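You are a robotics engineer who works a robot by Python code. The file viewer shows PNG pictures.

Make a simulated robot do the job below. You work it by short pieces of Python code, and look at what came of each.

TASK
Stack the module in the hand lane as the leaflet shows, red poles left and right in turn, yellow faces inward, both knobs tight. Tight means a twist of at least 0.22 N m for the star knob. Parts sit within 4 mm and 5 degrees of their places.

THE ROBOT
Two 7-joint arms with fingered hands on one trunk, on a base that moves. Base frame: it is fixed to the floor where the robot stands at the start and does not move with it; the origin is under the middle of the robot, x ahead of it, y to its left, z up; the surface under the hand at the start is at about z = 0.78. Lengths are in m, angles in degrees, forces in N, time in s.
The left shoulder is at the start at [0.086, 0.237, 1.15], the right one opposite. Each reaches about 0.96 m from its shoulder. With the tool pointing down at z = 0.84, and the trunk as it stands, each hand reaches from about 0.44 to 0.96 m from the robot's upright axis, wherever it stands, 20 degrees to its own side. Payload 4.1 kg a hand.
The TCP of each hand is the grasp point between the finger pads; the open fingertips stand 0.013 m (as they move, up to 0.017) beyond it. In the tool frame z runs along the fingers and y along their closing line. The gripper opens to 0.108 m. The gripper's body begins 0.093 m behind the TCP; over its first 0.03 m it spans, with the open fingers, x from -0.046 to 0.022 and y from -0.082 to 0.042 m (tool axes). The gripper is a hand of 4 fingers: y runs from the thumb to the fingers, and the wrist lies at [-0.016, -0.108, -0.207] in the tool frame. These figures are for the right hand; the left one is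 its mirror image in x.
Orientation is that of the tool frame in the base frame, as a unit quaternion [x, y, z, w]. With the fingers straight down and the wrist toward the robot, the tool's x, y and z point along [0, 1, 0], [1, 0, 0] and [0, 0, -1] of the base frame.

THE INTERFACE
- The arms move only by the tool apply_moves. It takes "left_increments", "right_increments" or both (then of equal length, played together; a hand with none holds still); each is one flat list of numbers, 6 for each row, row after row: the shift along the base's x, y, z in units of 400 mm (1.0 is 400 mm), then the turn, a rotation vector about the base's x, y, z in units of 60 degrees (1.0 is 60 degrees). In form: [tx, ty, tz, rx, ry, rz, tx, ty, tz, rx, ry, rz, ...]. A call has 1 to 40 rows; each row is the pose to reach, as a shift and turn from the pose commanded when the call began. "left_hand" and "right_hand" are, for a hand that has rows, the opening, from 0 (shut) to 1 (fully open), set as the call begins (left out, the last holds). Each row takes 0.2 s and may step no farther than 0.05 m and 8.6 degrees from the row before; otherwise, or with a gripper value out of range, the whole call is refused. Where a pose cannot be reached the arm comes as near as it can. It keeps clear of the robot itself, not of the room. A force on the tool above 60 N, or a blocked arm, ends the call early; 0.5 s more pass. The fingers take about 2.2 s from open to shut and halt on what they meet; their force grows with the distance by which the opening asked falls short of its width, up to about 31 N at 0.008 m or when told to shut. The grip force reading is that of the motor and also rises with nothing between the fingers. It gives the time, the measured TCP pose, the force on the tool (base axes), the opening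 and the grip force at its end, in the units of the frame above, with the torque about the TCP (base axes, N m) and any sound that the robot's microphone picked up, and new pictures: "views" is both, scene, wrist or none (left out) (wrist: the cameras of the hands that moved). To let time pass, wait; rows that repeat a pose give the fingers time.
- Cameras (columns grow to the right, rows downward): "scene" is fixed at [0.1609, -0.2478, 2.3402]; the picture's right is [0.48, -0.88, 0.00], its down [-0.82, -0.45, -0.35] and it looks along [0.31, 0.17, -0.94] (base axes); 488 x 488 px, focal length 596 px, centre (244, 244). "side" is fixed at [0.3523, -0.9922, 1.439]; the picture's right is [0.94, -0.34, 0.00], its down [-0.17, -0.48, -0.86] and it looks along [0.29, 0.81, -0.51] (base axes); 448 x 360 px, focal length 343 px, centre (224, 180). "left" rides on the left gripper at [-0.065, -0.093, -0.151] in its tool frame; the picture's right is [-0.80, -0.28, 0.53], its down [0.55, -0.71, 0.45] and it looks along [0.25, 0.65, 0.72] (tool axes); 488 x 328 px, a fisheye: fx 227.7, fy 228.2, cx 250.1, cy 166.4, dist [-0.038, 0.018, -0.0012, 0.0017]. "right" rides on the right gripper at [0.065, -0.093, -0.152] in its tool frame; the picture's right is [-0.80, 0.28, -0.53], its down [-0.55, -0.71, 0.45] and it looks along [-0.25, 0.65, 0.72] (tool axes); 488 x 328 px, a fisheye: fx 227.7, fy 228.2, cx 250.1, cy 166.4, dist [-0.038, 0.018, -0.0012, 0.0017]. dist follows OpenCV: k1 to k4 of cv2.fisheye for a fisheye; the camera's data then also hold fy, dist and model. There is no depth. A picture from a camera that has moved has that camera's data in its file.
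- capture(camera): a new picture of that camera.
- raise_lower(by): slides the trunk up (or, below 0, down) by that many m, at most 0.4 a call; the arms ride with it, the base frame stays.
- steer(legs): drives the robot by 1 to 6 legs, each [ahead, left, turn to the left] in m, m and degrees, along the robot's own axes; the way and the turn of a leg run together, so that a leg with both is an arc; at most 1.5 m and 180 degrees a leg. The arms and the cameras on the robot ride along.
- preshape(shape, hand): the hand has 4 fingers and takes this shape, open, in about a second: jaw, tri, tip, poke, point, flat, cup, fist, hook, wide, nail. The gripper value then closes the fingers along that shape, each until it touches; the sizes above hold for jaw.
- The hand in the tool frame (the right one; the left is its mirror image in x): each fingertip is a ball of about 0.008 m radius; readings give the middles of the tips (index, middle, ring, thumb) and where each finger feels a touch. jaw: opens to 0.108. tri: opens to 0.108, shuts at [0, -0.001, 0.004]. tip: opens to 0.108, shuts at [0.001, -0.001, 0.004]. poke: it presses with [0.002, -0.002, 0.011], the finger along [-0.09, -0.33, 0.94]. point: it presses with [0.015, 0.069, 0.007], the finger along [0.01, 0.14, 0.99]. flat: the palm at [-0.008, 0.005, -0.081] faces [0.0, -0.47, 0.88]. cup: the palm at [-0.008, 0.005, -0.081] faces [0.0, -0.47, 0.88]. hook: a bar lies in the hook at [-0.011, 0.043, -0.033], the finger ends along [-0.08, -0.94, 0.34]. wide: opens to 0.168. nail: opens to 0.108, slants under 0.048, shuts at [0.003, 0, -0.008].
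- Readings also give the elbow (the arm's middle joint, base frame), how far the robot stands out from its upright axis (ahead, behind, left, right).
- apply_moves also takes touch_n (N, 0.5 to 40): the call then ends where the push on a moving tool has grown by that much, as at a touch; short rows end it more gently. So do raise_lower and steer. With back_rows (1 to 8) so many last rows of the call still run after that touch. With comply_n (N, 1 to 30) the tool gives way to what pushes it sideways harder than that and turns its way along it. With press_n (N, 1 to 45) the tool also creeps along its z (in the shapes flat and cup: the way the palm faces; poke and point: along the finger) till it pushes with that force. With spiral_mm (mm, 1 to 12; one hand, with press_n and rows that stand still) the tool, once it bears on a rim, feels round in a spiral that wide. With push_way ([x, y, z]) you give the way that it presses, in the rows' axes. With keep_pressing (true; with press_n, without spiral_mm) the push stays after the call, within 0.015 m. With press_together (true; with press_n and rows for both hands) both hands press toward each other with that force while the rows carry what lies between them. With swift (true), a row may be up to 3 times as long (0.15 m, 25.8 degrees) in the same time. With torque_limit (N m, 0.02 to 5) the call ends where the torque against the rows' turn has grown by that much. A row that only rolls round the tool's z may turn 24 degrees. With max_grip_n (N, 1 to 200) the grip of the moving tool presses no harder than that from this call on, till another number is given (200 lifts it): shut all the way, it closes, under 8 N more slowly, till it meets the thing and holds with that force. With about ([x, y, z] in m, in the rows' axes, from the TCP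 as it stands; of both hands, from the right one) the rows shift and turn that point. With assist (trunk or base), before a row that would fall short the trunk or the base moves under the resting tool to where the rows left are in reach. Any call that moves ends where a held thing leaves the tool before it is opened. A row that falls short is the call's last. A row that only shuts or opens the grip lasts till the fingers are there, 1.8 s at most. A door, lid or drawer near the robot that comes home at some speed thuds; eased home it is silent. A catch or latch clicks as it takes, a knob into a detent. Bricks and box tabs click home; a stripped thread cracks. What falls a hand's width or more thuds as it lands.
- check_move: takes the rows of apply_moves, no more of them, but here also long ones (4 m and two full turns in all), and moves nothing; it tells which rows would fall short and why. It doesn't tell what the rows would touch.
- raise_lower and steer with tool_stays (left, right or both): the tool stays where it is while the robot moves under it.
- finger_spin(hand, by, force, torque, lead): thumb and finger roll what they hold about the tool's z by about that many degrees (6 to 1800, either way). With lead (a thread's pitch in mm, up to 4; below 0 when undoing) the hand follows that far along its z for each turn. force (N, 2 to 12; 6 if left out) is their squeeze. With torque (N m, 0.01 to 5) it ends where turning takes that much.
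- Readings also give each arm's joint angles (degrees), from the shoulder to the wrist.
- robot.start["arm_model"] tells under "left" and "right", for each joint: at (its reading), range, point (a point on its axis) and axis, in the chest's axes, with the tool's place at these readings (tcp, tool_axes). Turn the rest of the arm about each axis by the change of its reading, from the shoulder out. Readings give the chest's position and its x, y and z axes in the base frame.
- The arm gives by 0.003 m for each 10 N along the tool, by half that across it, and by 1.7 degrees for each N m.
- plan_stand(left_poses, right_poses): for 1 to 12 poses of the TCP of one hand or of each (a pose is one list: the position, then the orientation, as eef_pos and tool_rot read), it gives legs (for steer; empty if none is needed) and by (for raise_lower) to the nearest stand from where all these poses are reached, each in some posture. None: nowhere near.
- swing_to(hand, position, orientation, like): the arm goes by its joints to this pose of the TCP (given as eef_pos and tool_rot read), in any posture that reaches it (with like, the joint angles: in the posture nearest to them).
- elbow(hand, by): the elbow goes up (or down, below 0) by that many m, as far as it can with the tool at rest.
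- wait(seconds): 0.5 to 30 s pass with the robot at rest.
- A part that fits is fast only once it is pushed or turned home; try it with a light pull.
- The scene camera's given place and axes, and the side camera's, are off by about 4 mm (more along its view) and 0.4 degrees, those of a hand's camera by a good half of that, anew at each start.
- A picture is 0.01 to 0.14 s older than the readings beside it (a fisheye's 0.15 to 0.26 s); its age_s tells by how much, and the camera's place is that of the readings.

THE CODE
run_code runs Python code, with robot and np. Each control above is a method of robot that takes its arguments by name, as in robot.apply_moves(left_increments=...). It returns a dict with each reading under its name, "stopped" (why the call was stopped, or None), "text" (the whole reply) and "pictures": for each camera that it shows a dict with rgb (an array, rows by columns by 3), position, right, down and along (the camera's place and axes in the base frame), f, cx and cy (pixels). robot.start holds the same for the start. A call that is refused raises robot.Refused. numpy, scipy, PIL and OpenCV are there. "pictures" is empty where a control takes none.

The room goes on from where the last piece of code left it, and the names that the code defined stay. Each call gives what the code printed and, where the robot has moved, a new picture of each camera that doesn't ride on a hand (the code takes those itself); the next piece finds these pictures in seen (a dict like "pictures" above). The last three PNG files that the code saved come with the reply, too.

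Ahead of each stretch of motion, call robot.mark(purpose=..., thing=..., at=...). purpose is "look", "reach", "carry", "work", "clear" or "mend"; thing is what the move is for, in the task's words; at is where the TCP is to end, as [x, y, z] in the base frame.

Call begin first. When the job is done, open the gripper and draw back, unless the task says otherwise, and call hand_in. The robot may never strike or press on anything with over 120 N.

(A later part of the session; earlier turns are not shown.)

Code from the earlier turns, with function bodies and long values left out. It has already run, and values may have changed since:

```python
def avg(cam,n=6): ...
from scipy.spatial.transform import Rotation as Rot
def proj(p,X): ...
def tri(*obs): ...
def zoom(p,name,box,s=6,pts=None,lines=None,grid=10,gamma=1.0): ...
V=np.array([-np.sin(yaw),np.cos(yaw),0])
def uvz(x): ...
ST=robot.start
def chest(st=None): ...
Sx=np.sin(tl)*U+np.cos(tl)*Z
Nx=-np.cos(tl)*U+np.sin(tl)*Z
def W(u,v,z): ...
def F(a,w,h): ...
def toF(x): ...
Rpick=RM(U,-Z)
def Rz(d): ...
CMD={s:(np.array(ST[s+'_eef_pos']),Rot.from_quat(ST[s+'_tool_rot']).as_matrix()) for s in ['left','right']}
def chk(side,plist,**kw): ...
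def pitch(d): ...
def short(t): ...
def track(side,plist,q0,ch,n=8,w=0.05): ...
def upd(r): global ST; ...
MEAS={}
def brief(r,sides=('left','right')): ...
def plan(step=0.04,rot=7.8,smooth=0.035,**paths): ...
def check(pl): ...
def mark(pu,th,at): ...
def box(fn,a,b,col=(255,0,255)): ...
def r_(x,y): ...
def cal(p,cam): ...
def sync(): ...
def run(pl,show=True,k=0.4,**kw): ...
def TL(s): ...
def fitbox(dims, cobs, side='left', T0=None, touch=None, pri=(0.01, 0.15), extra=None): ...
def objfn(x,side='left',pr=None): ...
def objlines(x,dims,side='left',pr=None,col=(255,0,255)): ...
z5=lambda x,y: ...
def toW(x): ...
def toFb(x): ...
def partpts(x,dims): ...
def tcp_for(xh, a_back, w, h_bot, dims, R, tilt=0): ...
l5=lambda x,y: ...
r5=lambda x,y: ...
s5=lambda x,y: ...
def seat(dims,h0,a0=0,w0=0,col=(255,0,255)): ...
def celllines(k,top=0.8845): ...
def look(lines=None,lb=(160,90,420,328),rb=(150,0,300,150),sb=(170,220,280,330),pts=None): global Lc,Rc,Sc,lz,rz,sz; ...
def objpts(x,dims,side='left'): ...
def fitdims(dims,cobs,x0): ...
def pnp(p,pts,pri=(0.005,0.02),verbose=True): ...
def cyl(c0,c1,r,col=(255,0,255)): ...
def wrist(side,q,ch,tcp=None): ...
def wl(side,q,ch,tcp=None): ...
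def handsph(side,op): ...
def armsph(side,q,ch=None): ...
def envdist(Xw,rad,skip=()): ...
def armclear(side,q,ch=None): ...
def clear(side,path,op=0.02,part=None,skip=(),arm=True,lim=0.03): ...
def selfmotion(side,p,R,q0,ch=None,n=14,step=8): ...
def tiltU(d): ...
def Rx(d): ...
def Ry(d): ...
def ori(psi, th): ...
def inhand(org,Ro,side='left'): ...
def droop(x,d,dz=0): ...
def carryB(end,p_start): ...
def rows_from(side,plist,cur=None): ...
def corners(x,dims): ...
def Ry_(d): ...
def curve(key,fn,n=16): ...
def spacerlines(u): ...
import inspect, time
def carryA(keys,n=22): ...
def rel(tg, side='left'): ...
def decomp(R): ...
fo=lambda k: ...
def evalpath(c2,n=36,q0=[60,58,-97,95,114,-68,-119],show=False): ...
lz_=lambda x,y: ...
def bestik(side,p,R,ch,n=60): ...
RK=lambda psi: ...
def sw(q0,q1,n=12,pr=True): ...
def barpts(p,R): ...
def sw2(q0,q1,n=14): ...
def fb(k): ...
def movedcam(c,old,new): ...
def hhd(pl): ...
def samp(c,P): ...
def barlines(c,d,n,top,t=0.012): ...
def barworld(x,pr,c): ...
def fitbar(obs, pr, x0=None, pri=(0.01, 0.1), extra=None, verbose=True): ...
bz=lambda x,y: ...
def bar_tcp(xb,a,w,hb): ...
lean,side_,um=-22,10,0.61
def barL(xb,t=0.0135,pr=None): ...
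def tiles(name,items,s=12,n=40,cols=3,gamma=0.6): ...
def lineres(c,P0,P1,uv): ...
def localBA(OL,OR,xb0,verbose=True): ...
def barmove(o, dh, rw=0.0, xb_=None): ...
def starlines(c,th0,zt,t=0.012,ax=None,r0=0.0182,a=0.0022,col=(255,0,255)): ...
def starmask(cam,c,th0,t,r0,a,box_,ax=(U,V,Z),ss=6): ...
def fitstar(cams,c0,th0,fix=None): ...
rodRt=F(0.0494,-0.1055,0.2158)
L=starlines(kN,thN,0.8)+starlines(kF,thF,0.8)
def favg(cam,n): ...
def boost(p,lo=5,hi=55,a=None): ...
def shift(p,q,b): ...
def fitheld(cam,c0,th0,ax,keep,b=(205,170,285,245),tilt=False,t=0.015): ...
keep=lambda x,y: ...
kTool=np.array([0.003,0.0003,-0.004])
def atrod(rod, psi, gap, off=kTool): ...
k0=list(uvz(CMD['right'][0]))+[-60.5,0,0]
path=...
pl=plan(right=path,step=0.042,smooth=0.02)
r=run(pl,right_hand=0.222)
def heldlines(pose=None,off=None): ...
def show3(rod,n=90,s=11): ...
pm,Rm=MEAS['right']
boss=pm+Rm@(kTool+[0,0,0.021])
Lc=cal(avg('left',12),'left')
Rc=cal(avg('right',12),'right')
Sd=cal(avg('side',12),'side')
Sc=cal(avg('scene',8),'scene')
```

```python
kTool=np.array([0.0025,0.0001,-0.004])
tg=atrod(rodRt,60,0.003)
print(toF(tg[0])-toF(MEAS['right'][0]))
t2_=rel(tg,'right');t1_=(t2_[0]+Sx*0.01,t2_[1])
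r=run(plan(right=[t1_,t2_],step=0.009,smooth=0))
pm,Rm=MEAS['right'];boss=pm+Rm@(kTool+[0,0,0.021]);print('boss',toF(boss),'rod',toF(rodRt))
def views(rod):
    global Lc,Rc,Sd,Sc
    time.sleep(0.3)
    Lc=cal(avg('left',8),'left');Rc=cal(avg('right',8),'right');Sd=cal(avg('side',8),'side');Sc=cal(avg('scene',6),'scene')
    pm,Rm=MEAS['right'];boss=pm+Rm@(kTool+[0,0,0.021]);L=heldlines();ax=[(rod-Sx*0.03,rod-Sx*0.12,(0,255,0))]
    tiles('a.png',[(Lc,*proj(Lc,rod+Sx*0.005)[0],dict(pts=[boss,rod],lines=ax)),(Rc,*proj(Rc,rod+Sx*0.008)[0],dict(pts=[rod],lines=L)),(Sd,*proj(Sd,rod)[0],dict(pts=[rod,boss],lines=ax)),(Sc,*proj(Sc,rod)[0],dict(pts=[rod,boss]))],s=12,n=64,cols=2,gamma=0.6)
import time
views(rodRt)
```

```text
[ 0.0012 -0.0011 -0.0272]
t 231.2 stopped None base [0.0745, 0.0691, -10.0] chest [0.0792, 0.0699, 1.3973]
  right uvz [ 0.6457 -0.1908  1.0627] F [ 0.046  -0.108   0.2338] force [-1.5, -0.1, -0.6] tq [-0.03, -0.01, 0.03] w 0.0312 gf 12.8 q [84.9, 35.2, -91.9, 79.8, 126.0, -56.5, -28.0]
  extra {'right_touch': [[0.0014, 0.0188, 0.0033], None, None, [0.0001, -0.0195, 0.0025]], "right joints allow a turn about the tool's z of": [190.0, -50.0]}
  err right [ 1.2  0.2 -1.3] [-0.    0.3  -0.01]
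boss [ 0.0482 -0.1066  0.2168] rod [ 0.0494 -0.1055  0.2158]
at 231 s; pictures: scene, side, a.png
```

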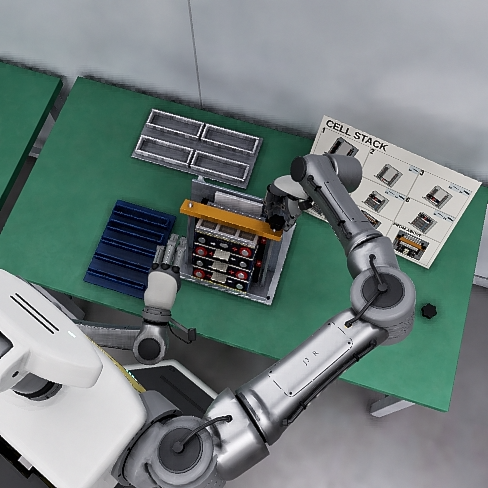

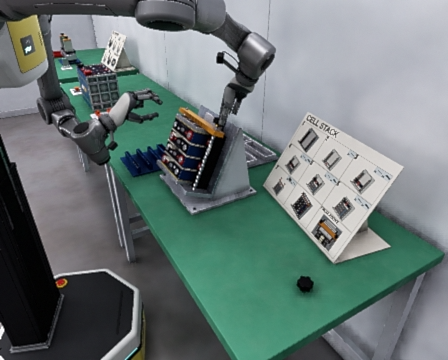

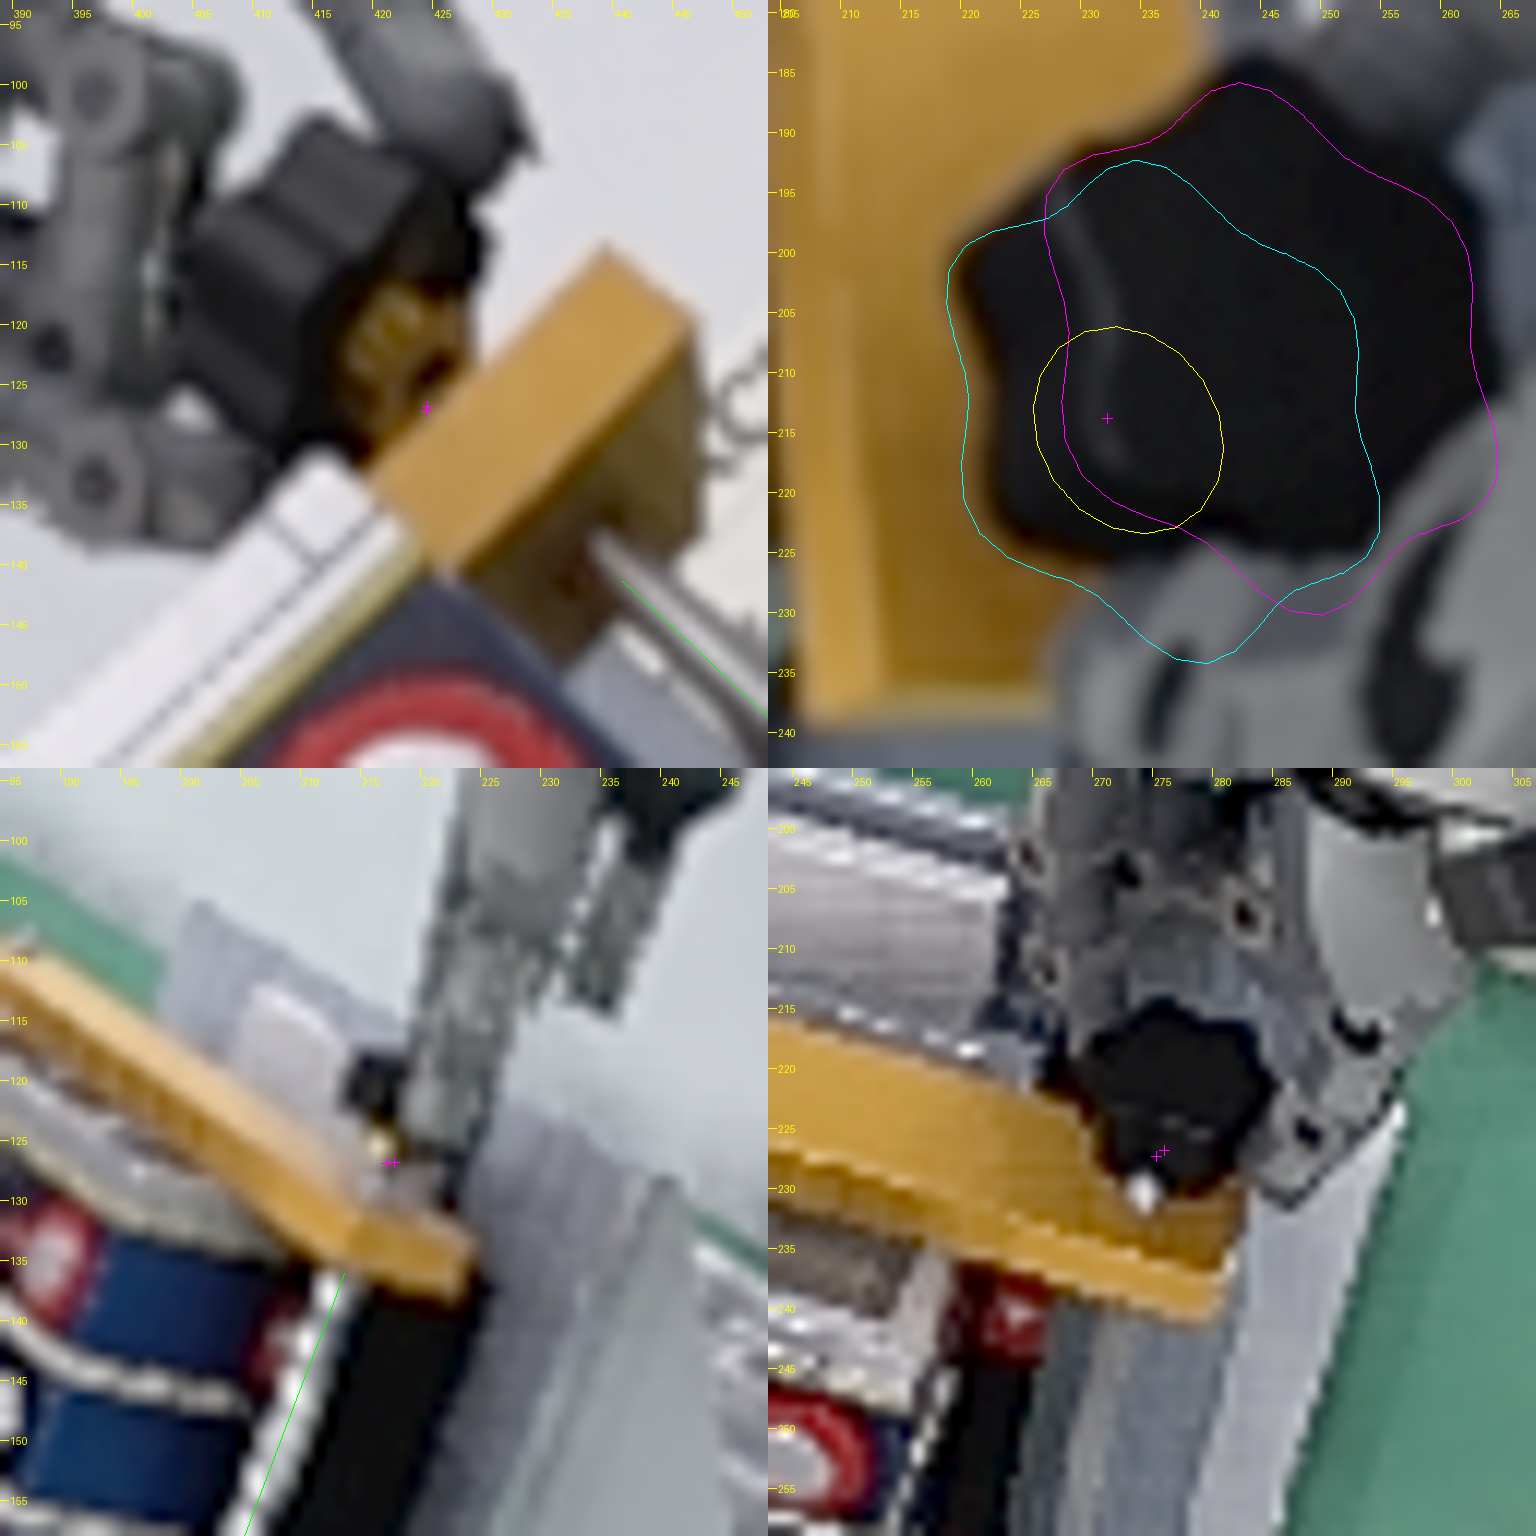

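```python
Lc=cal(avg('left',14),'left');Rc=cal(avg('right',14),'right')
r_=robot.capture(camera='right');print(toF(r_['right_eef_pos']),toF(MEAS['right'][0]))
pm,Rm=MEAS['right']
def circ(c,r,col=(0,255,0),e=(Nx,V)):
    th=np.radians(np.arange(0,361,15));P=[c+r*(np.cos(t)*e[0]+np.sin(t)*e[1]) for t in th];return [(P[i],P[i+1],col) for i in range(len(P)-1)]
side_=0.4*Nx-0.917*V
L=heldlines()+circ(rodRt,0.004)+[(rodRt-Sx*0.03+s*0.004*side_,rodRt-Sx*0.12+s*0.004*side_,(0,255,0)) for s in (1,-1)]
zoom(Lc,'a.png',(395,95,465,165),18,gamma=0.55,lines=L,grid=5)
zoom(Rc,'b.png',(150,130,300,290),8,gamma=0.7,lines=heldlines()+box(F,(0.031,-0.126,0.192),(0.067,0.126,0.2055),(0,255,0)))
print(Lc['position'],toF(Lc['position']))
```

```text
Traceback (most recent call last):
  File "code165", line 2, in <module>
    r_=robot.capture(camera='right');print(toF(r_['right_eef_pos']),toF(MEAS['right'][0]))
                                               ~~^^^^^^^^^^^^^^^^^
KeyError: 'right_eef_pos'
at 231 s; pictures: none, as the robot has not moved
```

```python
pm,Rm=MEAS['right']
def circ(c,r,col=(0,255,0),e=(Nx,V)):
    th=np.radians(np.arange(0,361,15));P=[c+r*(np.cos(t)*e[0]+np.sin(t)*e[1]) for t in th];return [(P[i],P[i+1],col) for i in range(len(P)-1)]
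side_=0.4*Nx-0.917*V
L=heldlines()+circ(rodRt,0.004)+[(rodRt-Sx*0.03+s*0.004*side_,rodRt-Sx*0.12+s*0.004*side_,(0,255,0)) for s in (1,-1)]
zoom(Lc,'a.png',(395,95,465,165),18,gamma=0.55,lines=L,grid=5)
zoom(Rc,'b.png',(150,130,300,290),8,gamma=0.7,lines=heldlines()+box(F,(0.031,-0.126,0.192),(0.067,0.126,0.2055),(0,255,0)))
print(toF(Lc['position']),Rm.T@(Rc['position']-pm))
def poseFromCam(side='right'):
    p=robot.capture(camera=side)['pictures'][side];return p
p=poseFromCam();print(Rm.T@(p['position']-pm), {k:v for k,v in p.items() if k!='rgb'})
```

```text
[0.2903 0.0044 0.0702] [ 0.064  -0.0943 -0.151 ]
[ 0.0657 -0.0931 -0.1521] {'position': array([ 0.6499, -0.118 ,  1.2442]), 'right': array([0.9902, 0.0351, 0.1348]), 'down': array([ 0.0939, -0.8836, -0.4588]), 'along': array([ 0.103 ,  0.4669, -0.8783]), 'f': 227.7, 'cx': 250.1, 'cy': 166.4, 'fy': 228.2, 'dist': array([-0.038 ,  0.018 , -0.0012,  0.0017]), 'model': 'fisheye', 'age_s': 0.228}
at 231 s; pictures: a.png, b.png
```

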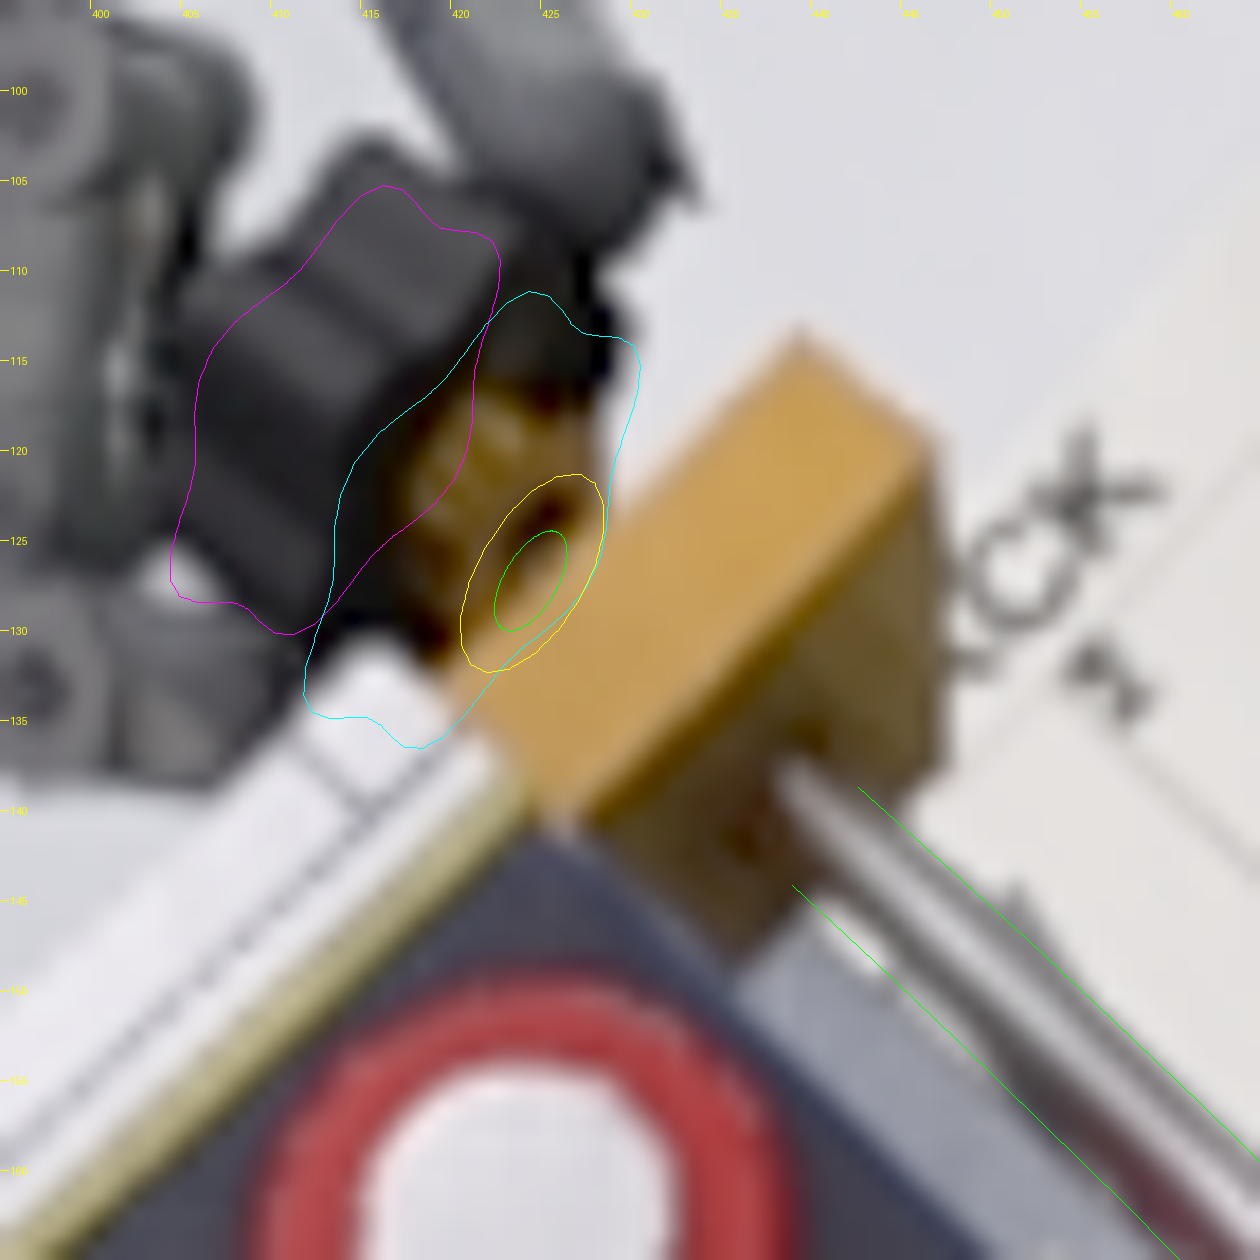

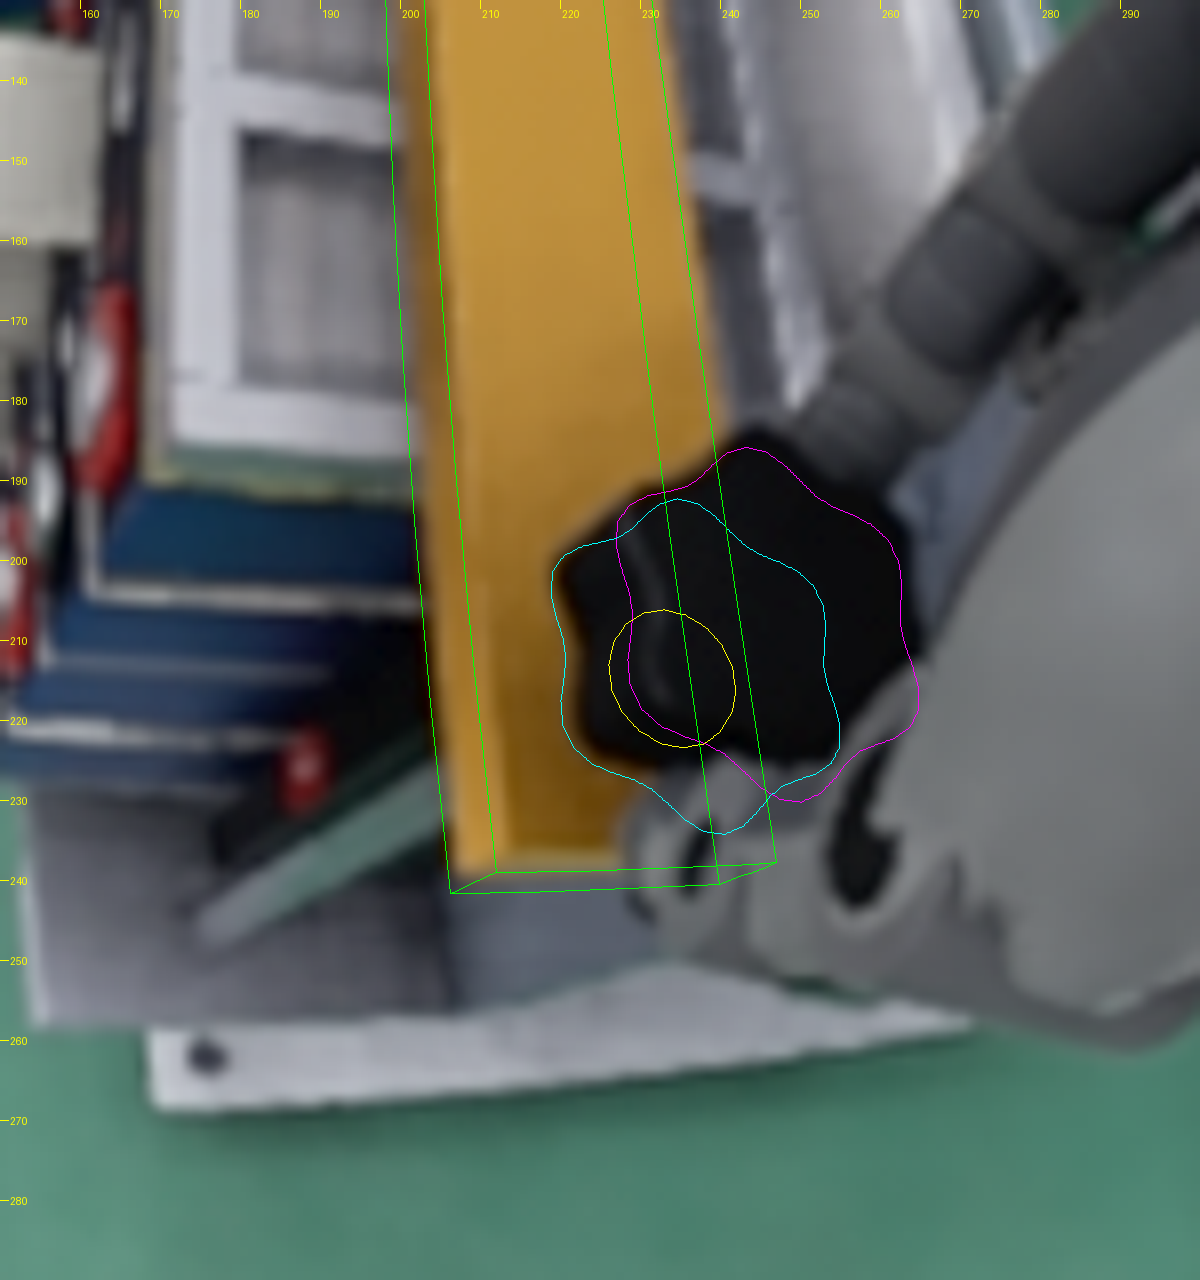

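```python
p0=robot.start['pictures']['right'] if 'right' in robot.start['pictures'] else None
R0t=Rot.from_quat(robot.start['right_tool_rot']).as_matrix()
Mct=R0t.T@np.stack([p0['right'],p0['down'],p0['along']],1);oct_=R0t.T@(p0['position']-np.array(robot.start['right_eef_pos']))
print(Mct.round(4),oct_)
def livepose():
    p=robot.capture(camera='right')['pictures']['right'];R=np.stack([p['right'],p['down'],p['along']],1)@Mct.T
    R=Rot.from_matrix(R).as_matrix();return p['position']-R@oct_,R
lp=livepose();print(toF(lp[0]),toF(MEAS['right'][0]),np.degrees(Rot.from_matrix(lp[1]@MEAS['right'][1].T).as_rotvec()))
print('boss live',toF(lp[0]+lp[1]@(kTool+[0,0,0.021])))
Sd=cal(avg('side',14),'side');Sc=cal(avg('scene',10),'scene')
Xb,res=tri((Lc,423.9,124.3),(Sd,217.9,126.3));print(toF(Xb),res)
Xr,res=tri((Lc,424.7,127.1),(Sd,217.2,127.0));print(toF(Xr),res)
off=kTool+lp[1].T@(Xb-(lp[0]+lp[1]@(kTool+[0,0,0.021])));print(off)
tiles('a.png',[(Sd,217,124,dict(lines=heldlines(lp)+[(rodRt-Sx*0.03,rodRt-Sx*0.12,(0,255,0))])),(Sc,276,223,dict(lines=heldlines(lp),pts=[rodRt-Sx*0.01])),(Rc,240,208,dict(lines=heldlines(lp),pts=[rodRt])),(Lc,418,120,dict(lines=heldlines(lp),pts=[rodRt]))],s=14,n=52,cols=2,gamma=0.6)
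```

```text
[[-0.7986 -0.5482 -0.2488]
 [ 0.283  -0.7067  0.6485]
 [-0.5313  0.4474  0.7194]] [ 0.0646 -0.0932 -0.1512]
[ 0.0464 -0.1071  0.2352] [ 0.046  -0.108   0.2338] [ 0.1042 -0.2014  0.1012]
boss live [ 0.0485 -0.1057  0.2182]
[ 0.0499 -0.1081  0.219 ] [[0.2, 0.1], [-0.0, -0.1]]
[ 0.0496 -0.1058  0.2157] [[-0.0, -0.0], [0.0, 0.0]]
[ 0.0025 -0.0026 -0.0048]
at 231 s; pictures: a.png
```

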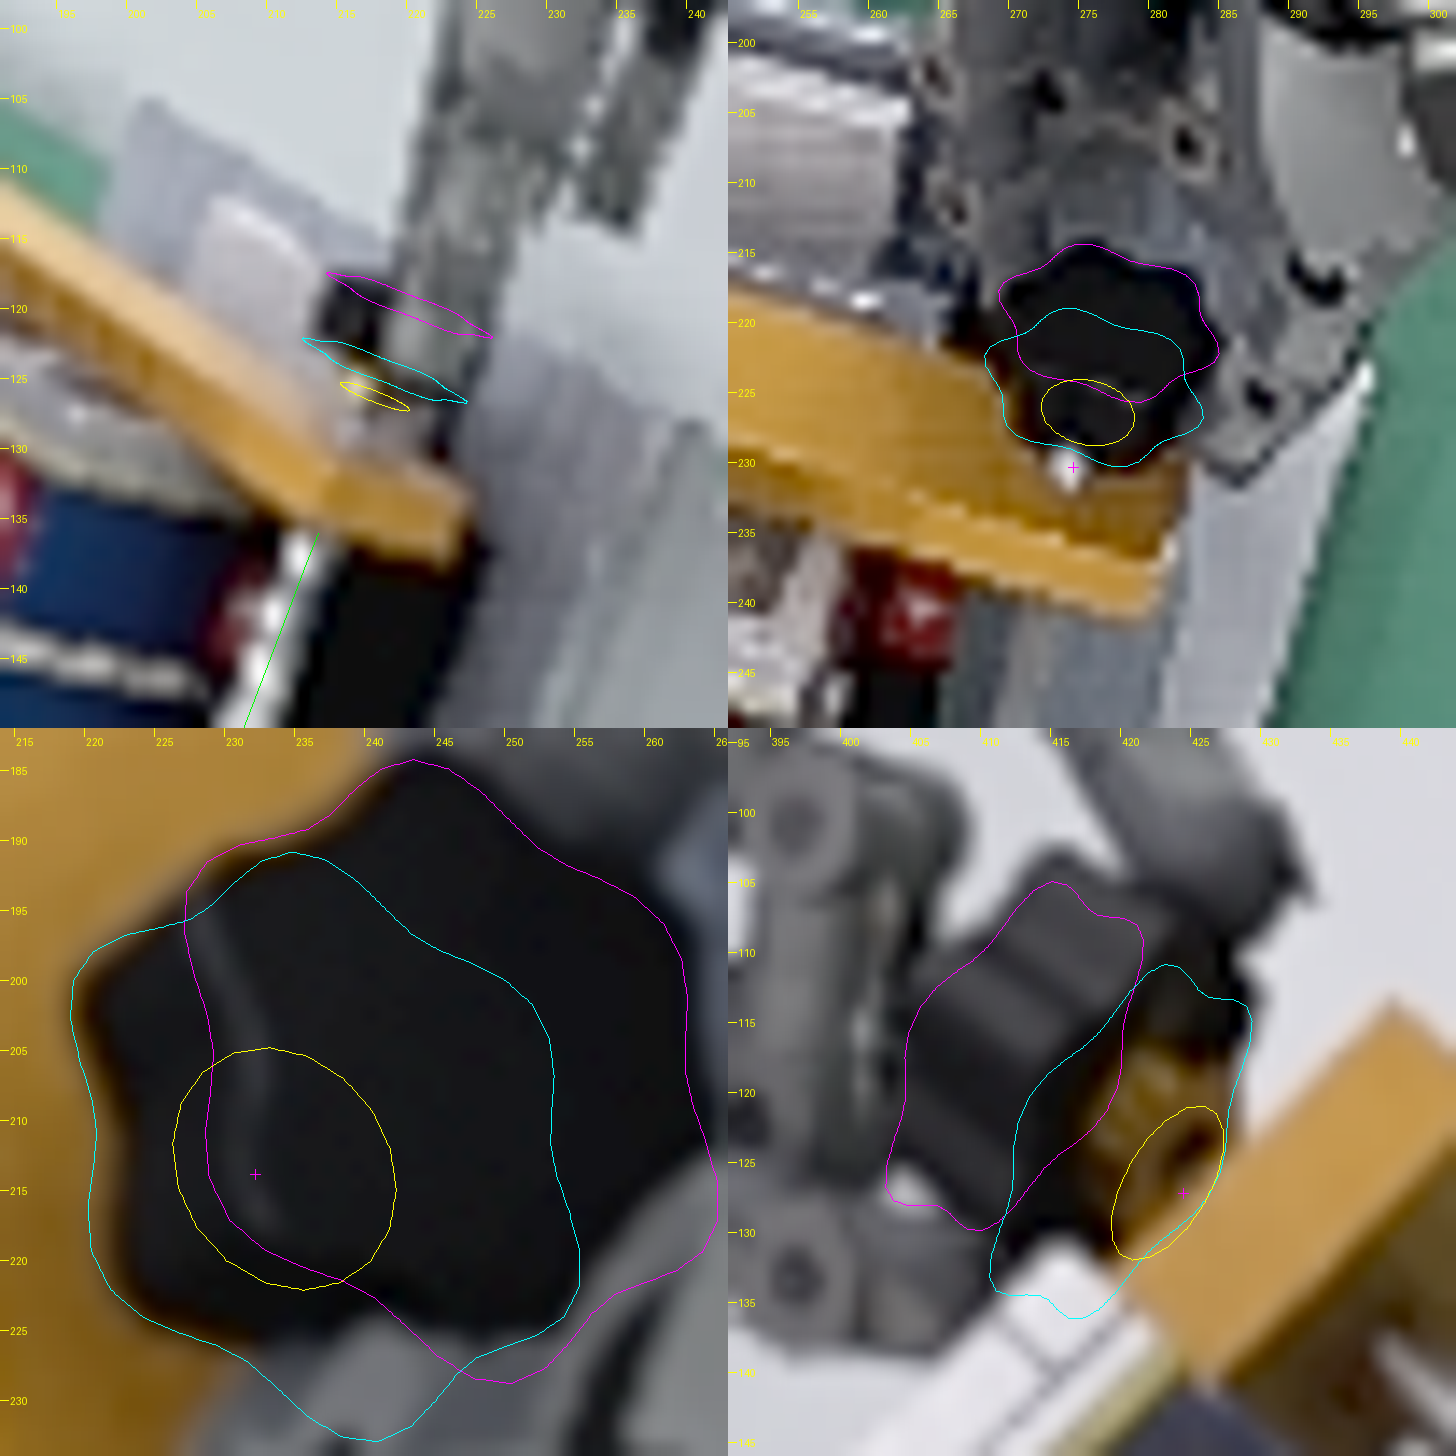

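```python
p,R=CMD['right']
r=run({'right':[(p+V*0.0021-Nx*0.0002-Sx*0.001,R)]},k=0)
lp=livepose();print('boss live',toF(lp[0]+lp[1]@(kTool+[0,0,0.021])))
time.sleep(0.3)
Lc=cal(avg('left',10),'left');Sd=cal(avg('side',10),'side');Sc=cal(avg('scene',8),'scene');Rc=cal(avg('right',6),'right')
lp=livepose();print('boss live',toF(lp[0]+lp[1]@(kTool+[0,0,0.021])))
def ideal(rod,gap,psi=60): return heldlines(atrod(rod,psi,gap))
def v4(L,rod=rodRt):
    tiles('a.png',[(Sd,*proj(Sd,rod+Sx*0.008)[0],dict(lines=L+[(rod-Sx*0.03,rod-Sx*0.12,(0,255,0))])),(Sc,*proj(Sc,rod+Sx*0.008)[0],dict(lines=L,pts=[rod-Sx*0.01])),(Rc,240,208,dict(lines=L,pts=[rod])),(Lc,*proj(Lc,rod+Sx*0.008)[0],dict(lines=L,pts=[rod]))],s=14,n=52,cols=2,gamma=0.6)
v4(ideal(rodRt,0.002))
```

```text
t 231.9 stopped None base [0.0745, 0.0692, -10.0] chest [0.0791, 0.07, 1.3973]
  right uvz [ 0.644 -0.189  1.062] F [ 0.0472 -0.1061  0.2325] force [0.9, 0.2, 0.1] tq [0.0, 0.0, 0.0] w 0.0308 gf 12.4 q [84.9, 35.1, -92.0, 80.1, 125.9, -56.2, -27.8]
  extra {'right_touch': [[0.0007, 0.0176, 0.0034], None, None, [-0.0004, -0.0191, 0.0029]], "right joints allow a turn about the tool's z of": [190.0, -50.0]}
  err right [-0.7 -0.4 -0.5] [-0.    0.18 -0.01]
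boss live [ 0.049  -0.1054  0.2156]
boss live [ 0.049  -0.1054  0.2156]
at 232 s; pictures: scene, side, a.png
```

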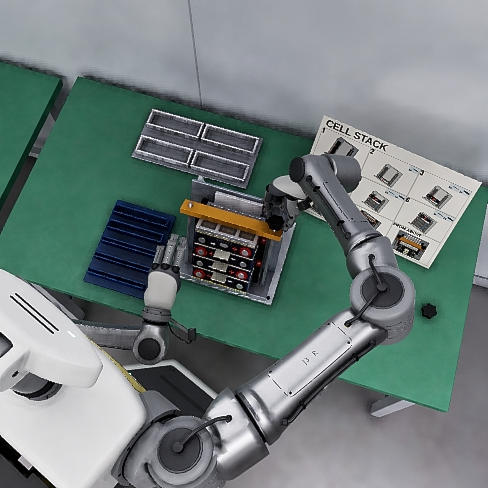

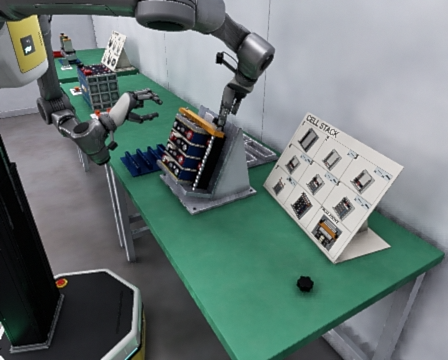

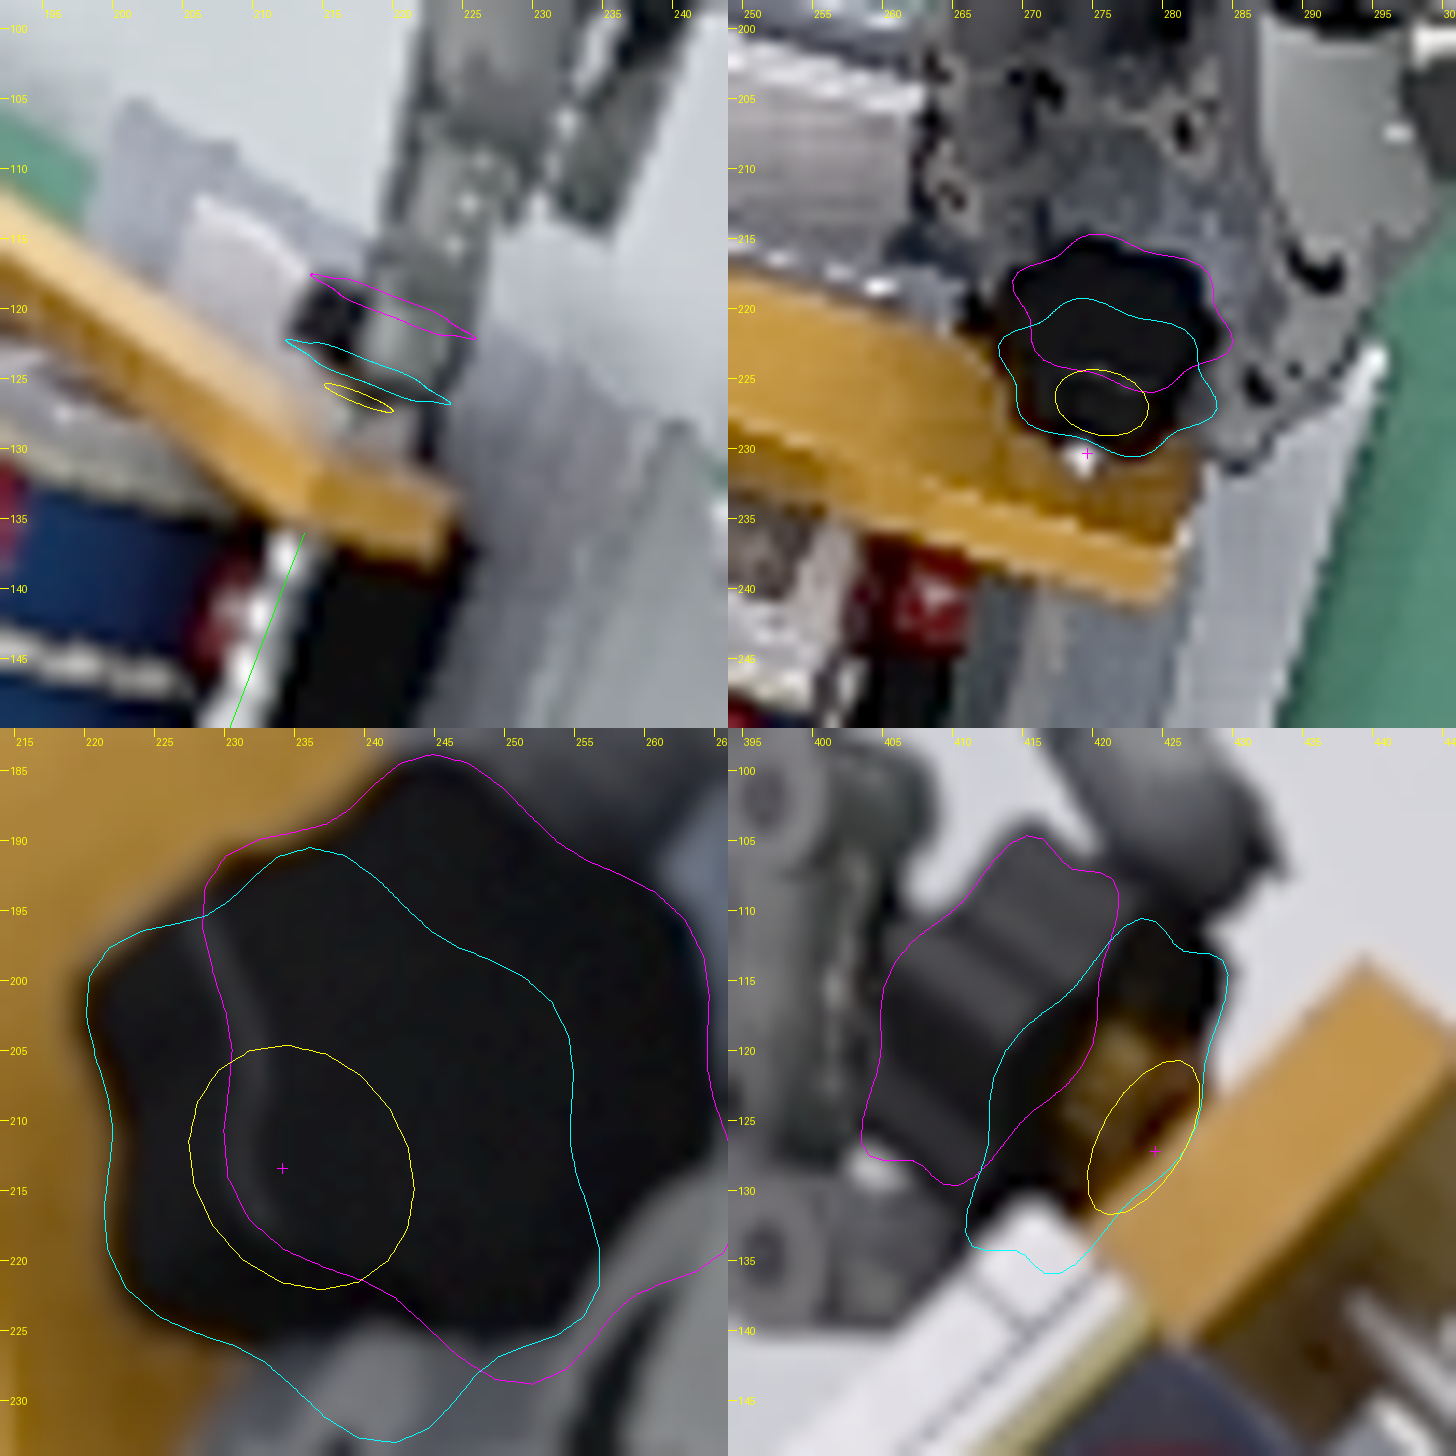

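```python
mark('work','star knob',atrod(rodRt,60,-0.002)[0])
r=upd(robot.apply_moves(right_increments=[0.0]*6*3,press_n=4));brief(r,['right']);print(r['text'][-600:])
CMD['right']=MEAS['right']
time.sleep(0.3)
def grab(n=8):
    global Lc,Rc,Sd,Sc
    Lc=cal(avg('left',n),'left');Sd=cal(avg('side',n),'side');Sc=cal(avg('scene',n),'scene');Rc=cal(avg('right',n),'right')
grab();lp=livepose();print('boss live',toF(lp[0]+lp[1]@(kTool+[0,0,0.021])))
v4(ideal(rodRt,0.0))
```

```text
t 233.0 stopped None base [0.0745, 0.0692, -10.0] chest [0.0791, 0.0699, 1.3973]
  right uvz [ 0.6435 -0.1894  1.0594] F [ 0.0466 -0.1065  0.2299] force [0.0, -0.2, 0.1] tq [0.03, 0.0, -0.03] w 0.0315 gf 13.0 q [84.5, 35.0, -92.1, 80.2, 125.6, -55.9, -27.8]
  extra {'left_mean force': [0.11, 0.04, -0.3], 'right_mean force': [0.33, 0.2, -0.36], 'right_touch': [[0.0011, 0.0182, 0.0034], None, None, [-0.0002, -0.0194, 0.003]], "right joints allow a turn about the tool's z of": [190.0, -50.0]}
, 0.0042], [-0.009, -0.0034, -0.0629], [-0.0271, -0.004, -0.0705], [-0.002, -0.0238, 0.0032]]
right_touch: [[0.0011, 0.0182, 0.0034], -, -, [-0.0002, -0.0194, 0.003]]
right_joint angles: [84.5, 35.0, -92.1, 80.2, 125.6, -55.9, -27.8]
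right_elbow: [0.4742, -0.3327, 1.4085]
right joints allow a turn about the tool's z of: [190.0, -50.0]
trunk travel left (down, up): [-0.903, 0.037]
robot x, y, heading: [0.0745, 0.0692, -10.0]
stands out: [0.748, 0.289, 0.381, 0.408]
chest position: [0.0791, 0.0699, 1.3973]
chest axes: [[0.9852, -0.1715, -0.0033], [0.1715, 0.9852, 0.0001], [0.0033, -0.0006, 1.0]]
boss live [ 0.0479 -0.1042  0.2118]
at 233 s; pictures: scene, side, a.png
```

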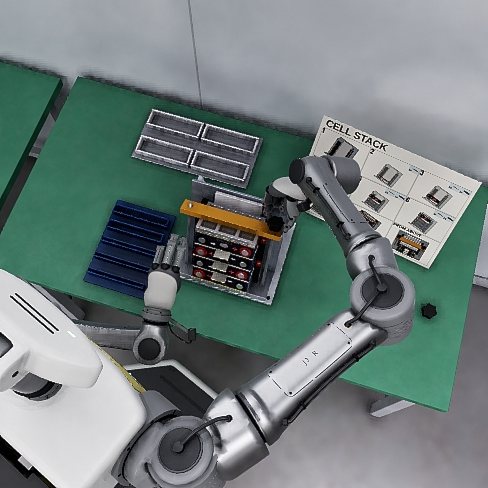

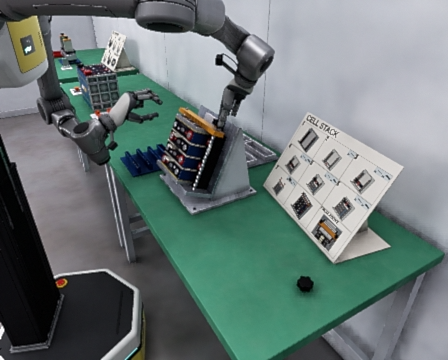

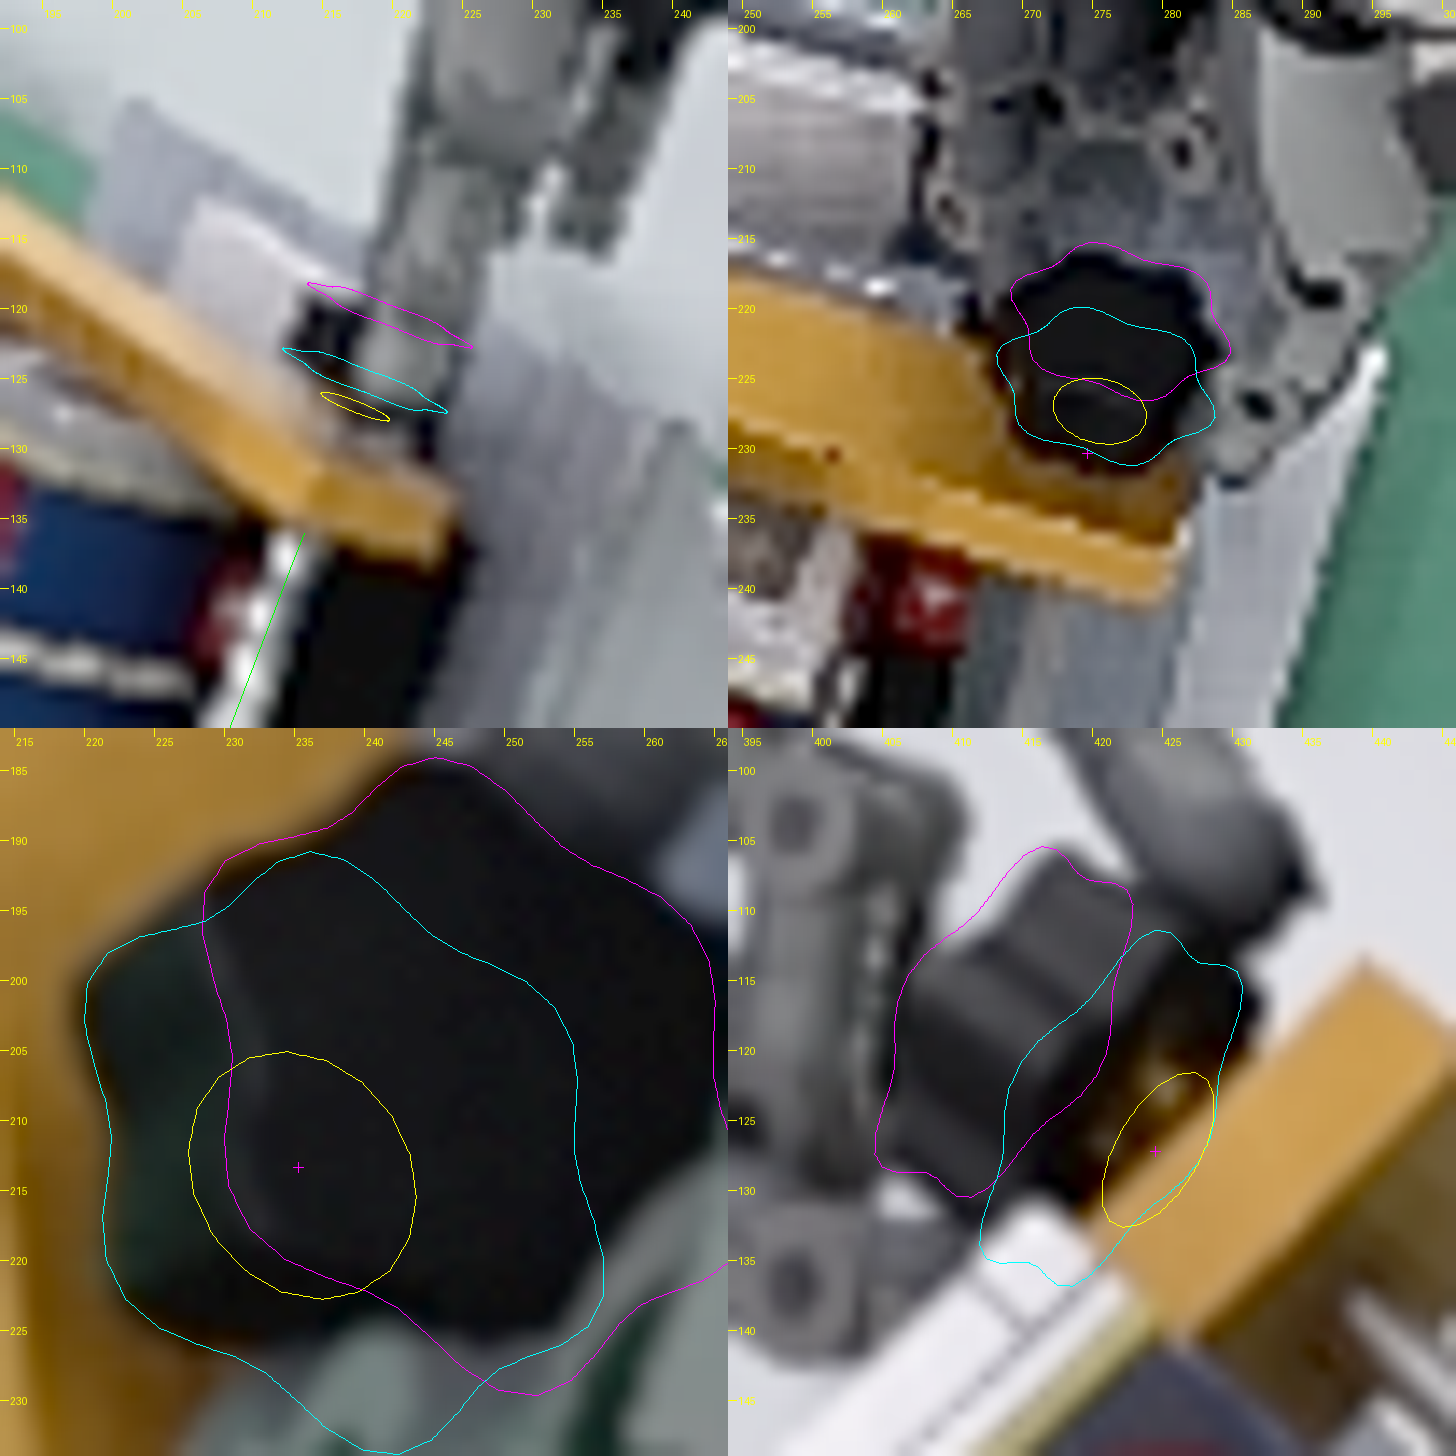

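```python
def turnrows(deg,step=12,pre=0,post=0,ax=None):
    ax=-Sx if ax is None else ax
    n=int(np.ceil(abs(deg)/step));rows=[np.zeros(6)]*pre
    for i in range(1,n+1): rows.append(np.r_[0,0,0,ax*deg*i/n/60.])
    rows+=[rows[-1]]*post
    return [float(x) for x in np.concatenate(rows)]
ab=MEAS['right'][1]@np.array([0.0025,-0.0003,0.0])
r=upd(robot.apply_moves(right_increments=turnrows(60,8,pre=3,ax=MEAS['right'][1][:,2]),about=[float(x) for x in ab],press_n=4,torque_limit=0.15));brief(r,['right'])
CMD['right']=MEAS['right']
print('force a,w,h',np.array([Nx,V,Sx])@r['right_ft_force'],'tq',np.array([Nx,V,Sx])@r['right_ft_torque'],r['right_fingertips'])
time.sleep(0.3);grab();lp=livepose();print('boss live',toF(lp[0]+lp[1]@(kTool+[0,0,0.021])))
v4(ideal(rodRt,-0.003,0))
```

```text
t 235.7 stopped None base [0.0744, 0.0691, -10.0] chest [0.0788, 0.0702, 1.3973]
  right uvz [ 0.6393 -0.192   1.058 ] F [ 0.0498 -0.1091  0.2269] force [1.5, -3.1, 2.6] tq [0.0, 0.0, 0.0] w 0.0296 gf 21.8 q [108.9, 28.2, -128.9, 102.5, 88.9, -31.1, 72.4]
  extra {'right_touch': [[0.0006, 0.017, 0.0033], None, None, [0.0001, -0.0191, 0.003]], "right joints allow a turn about the tool's z of": [130.0, -110.0]}
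force a,w,h [ 0.2808 -3.3277  2.7327] tq [0. 0. 0.] [[0.0003, 0.0222, 0.0042], [-0.009, -0.0034, -0.0629], [-0.0271, -0.004, -0.0705], [-0.002, -0.0238, 0.0032]]
boss live [ 0.0472 -0.1049  0.2104]
at 236 s; pictures: scene, side, a.png
```

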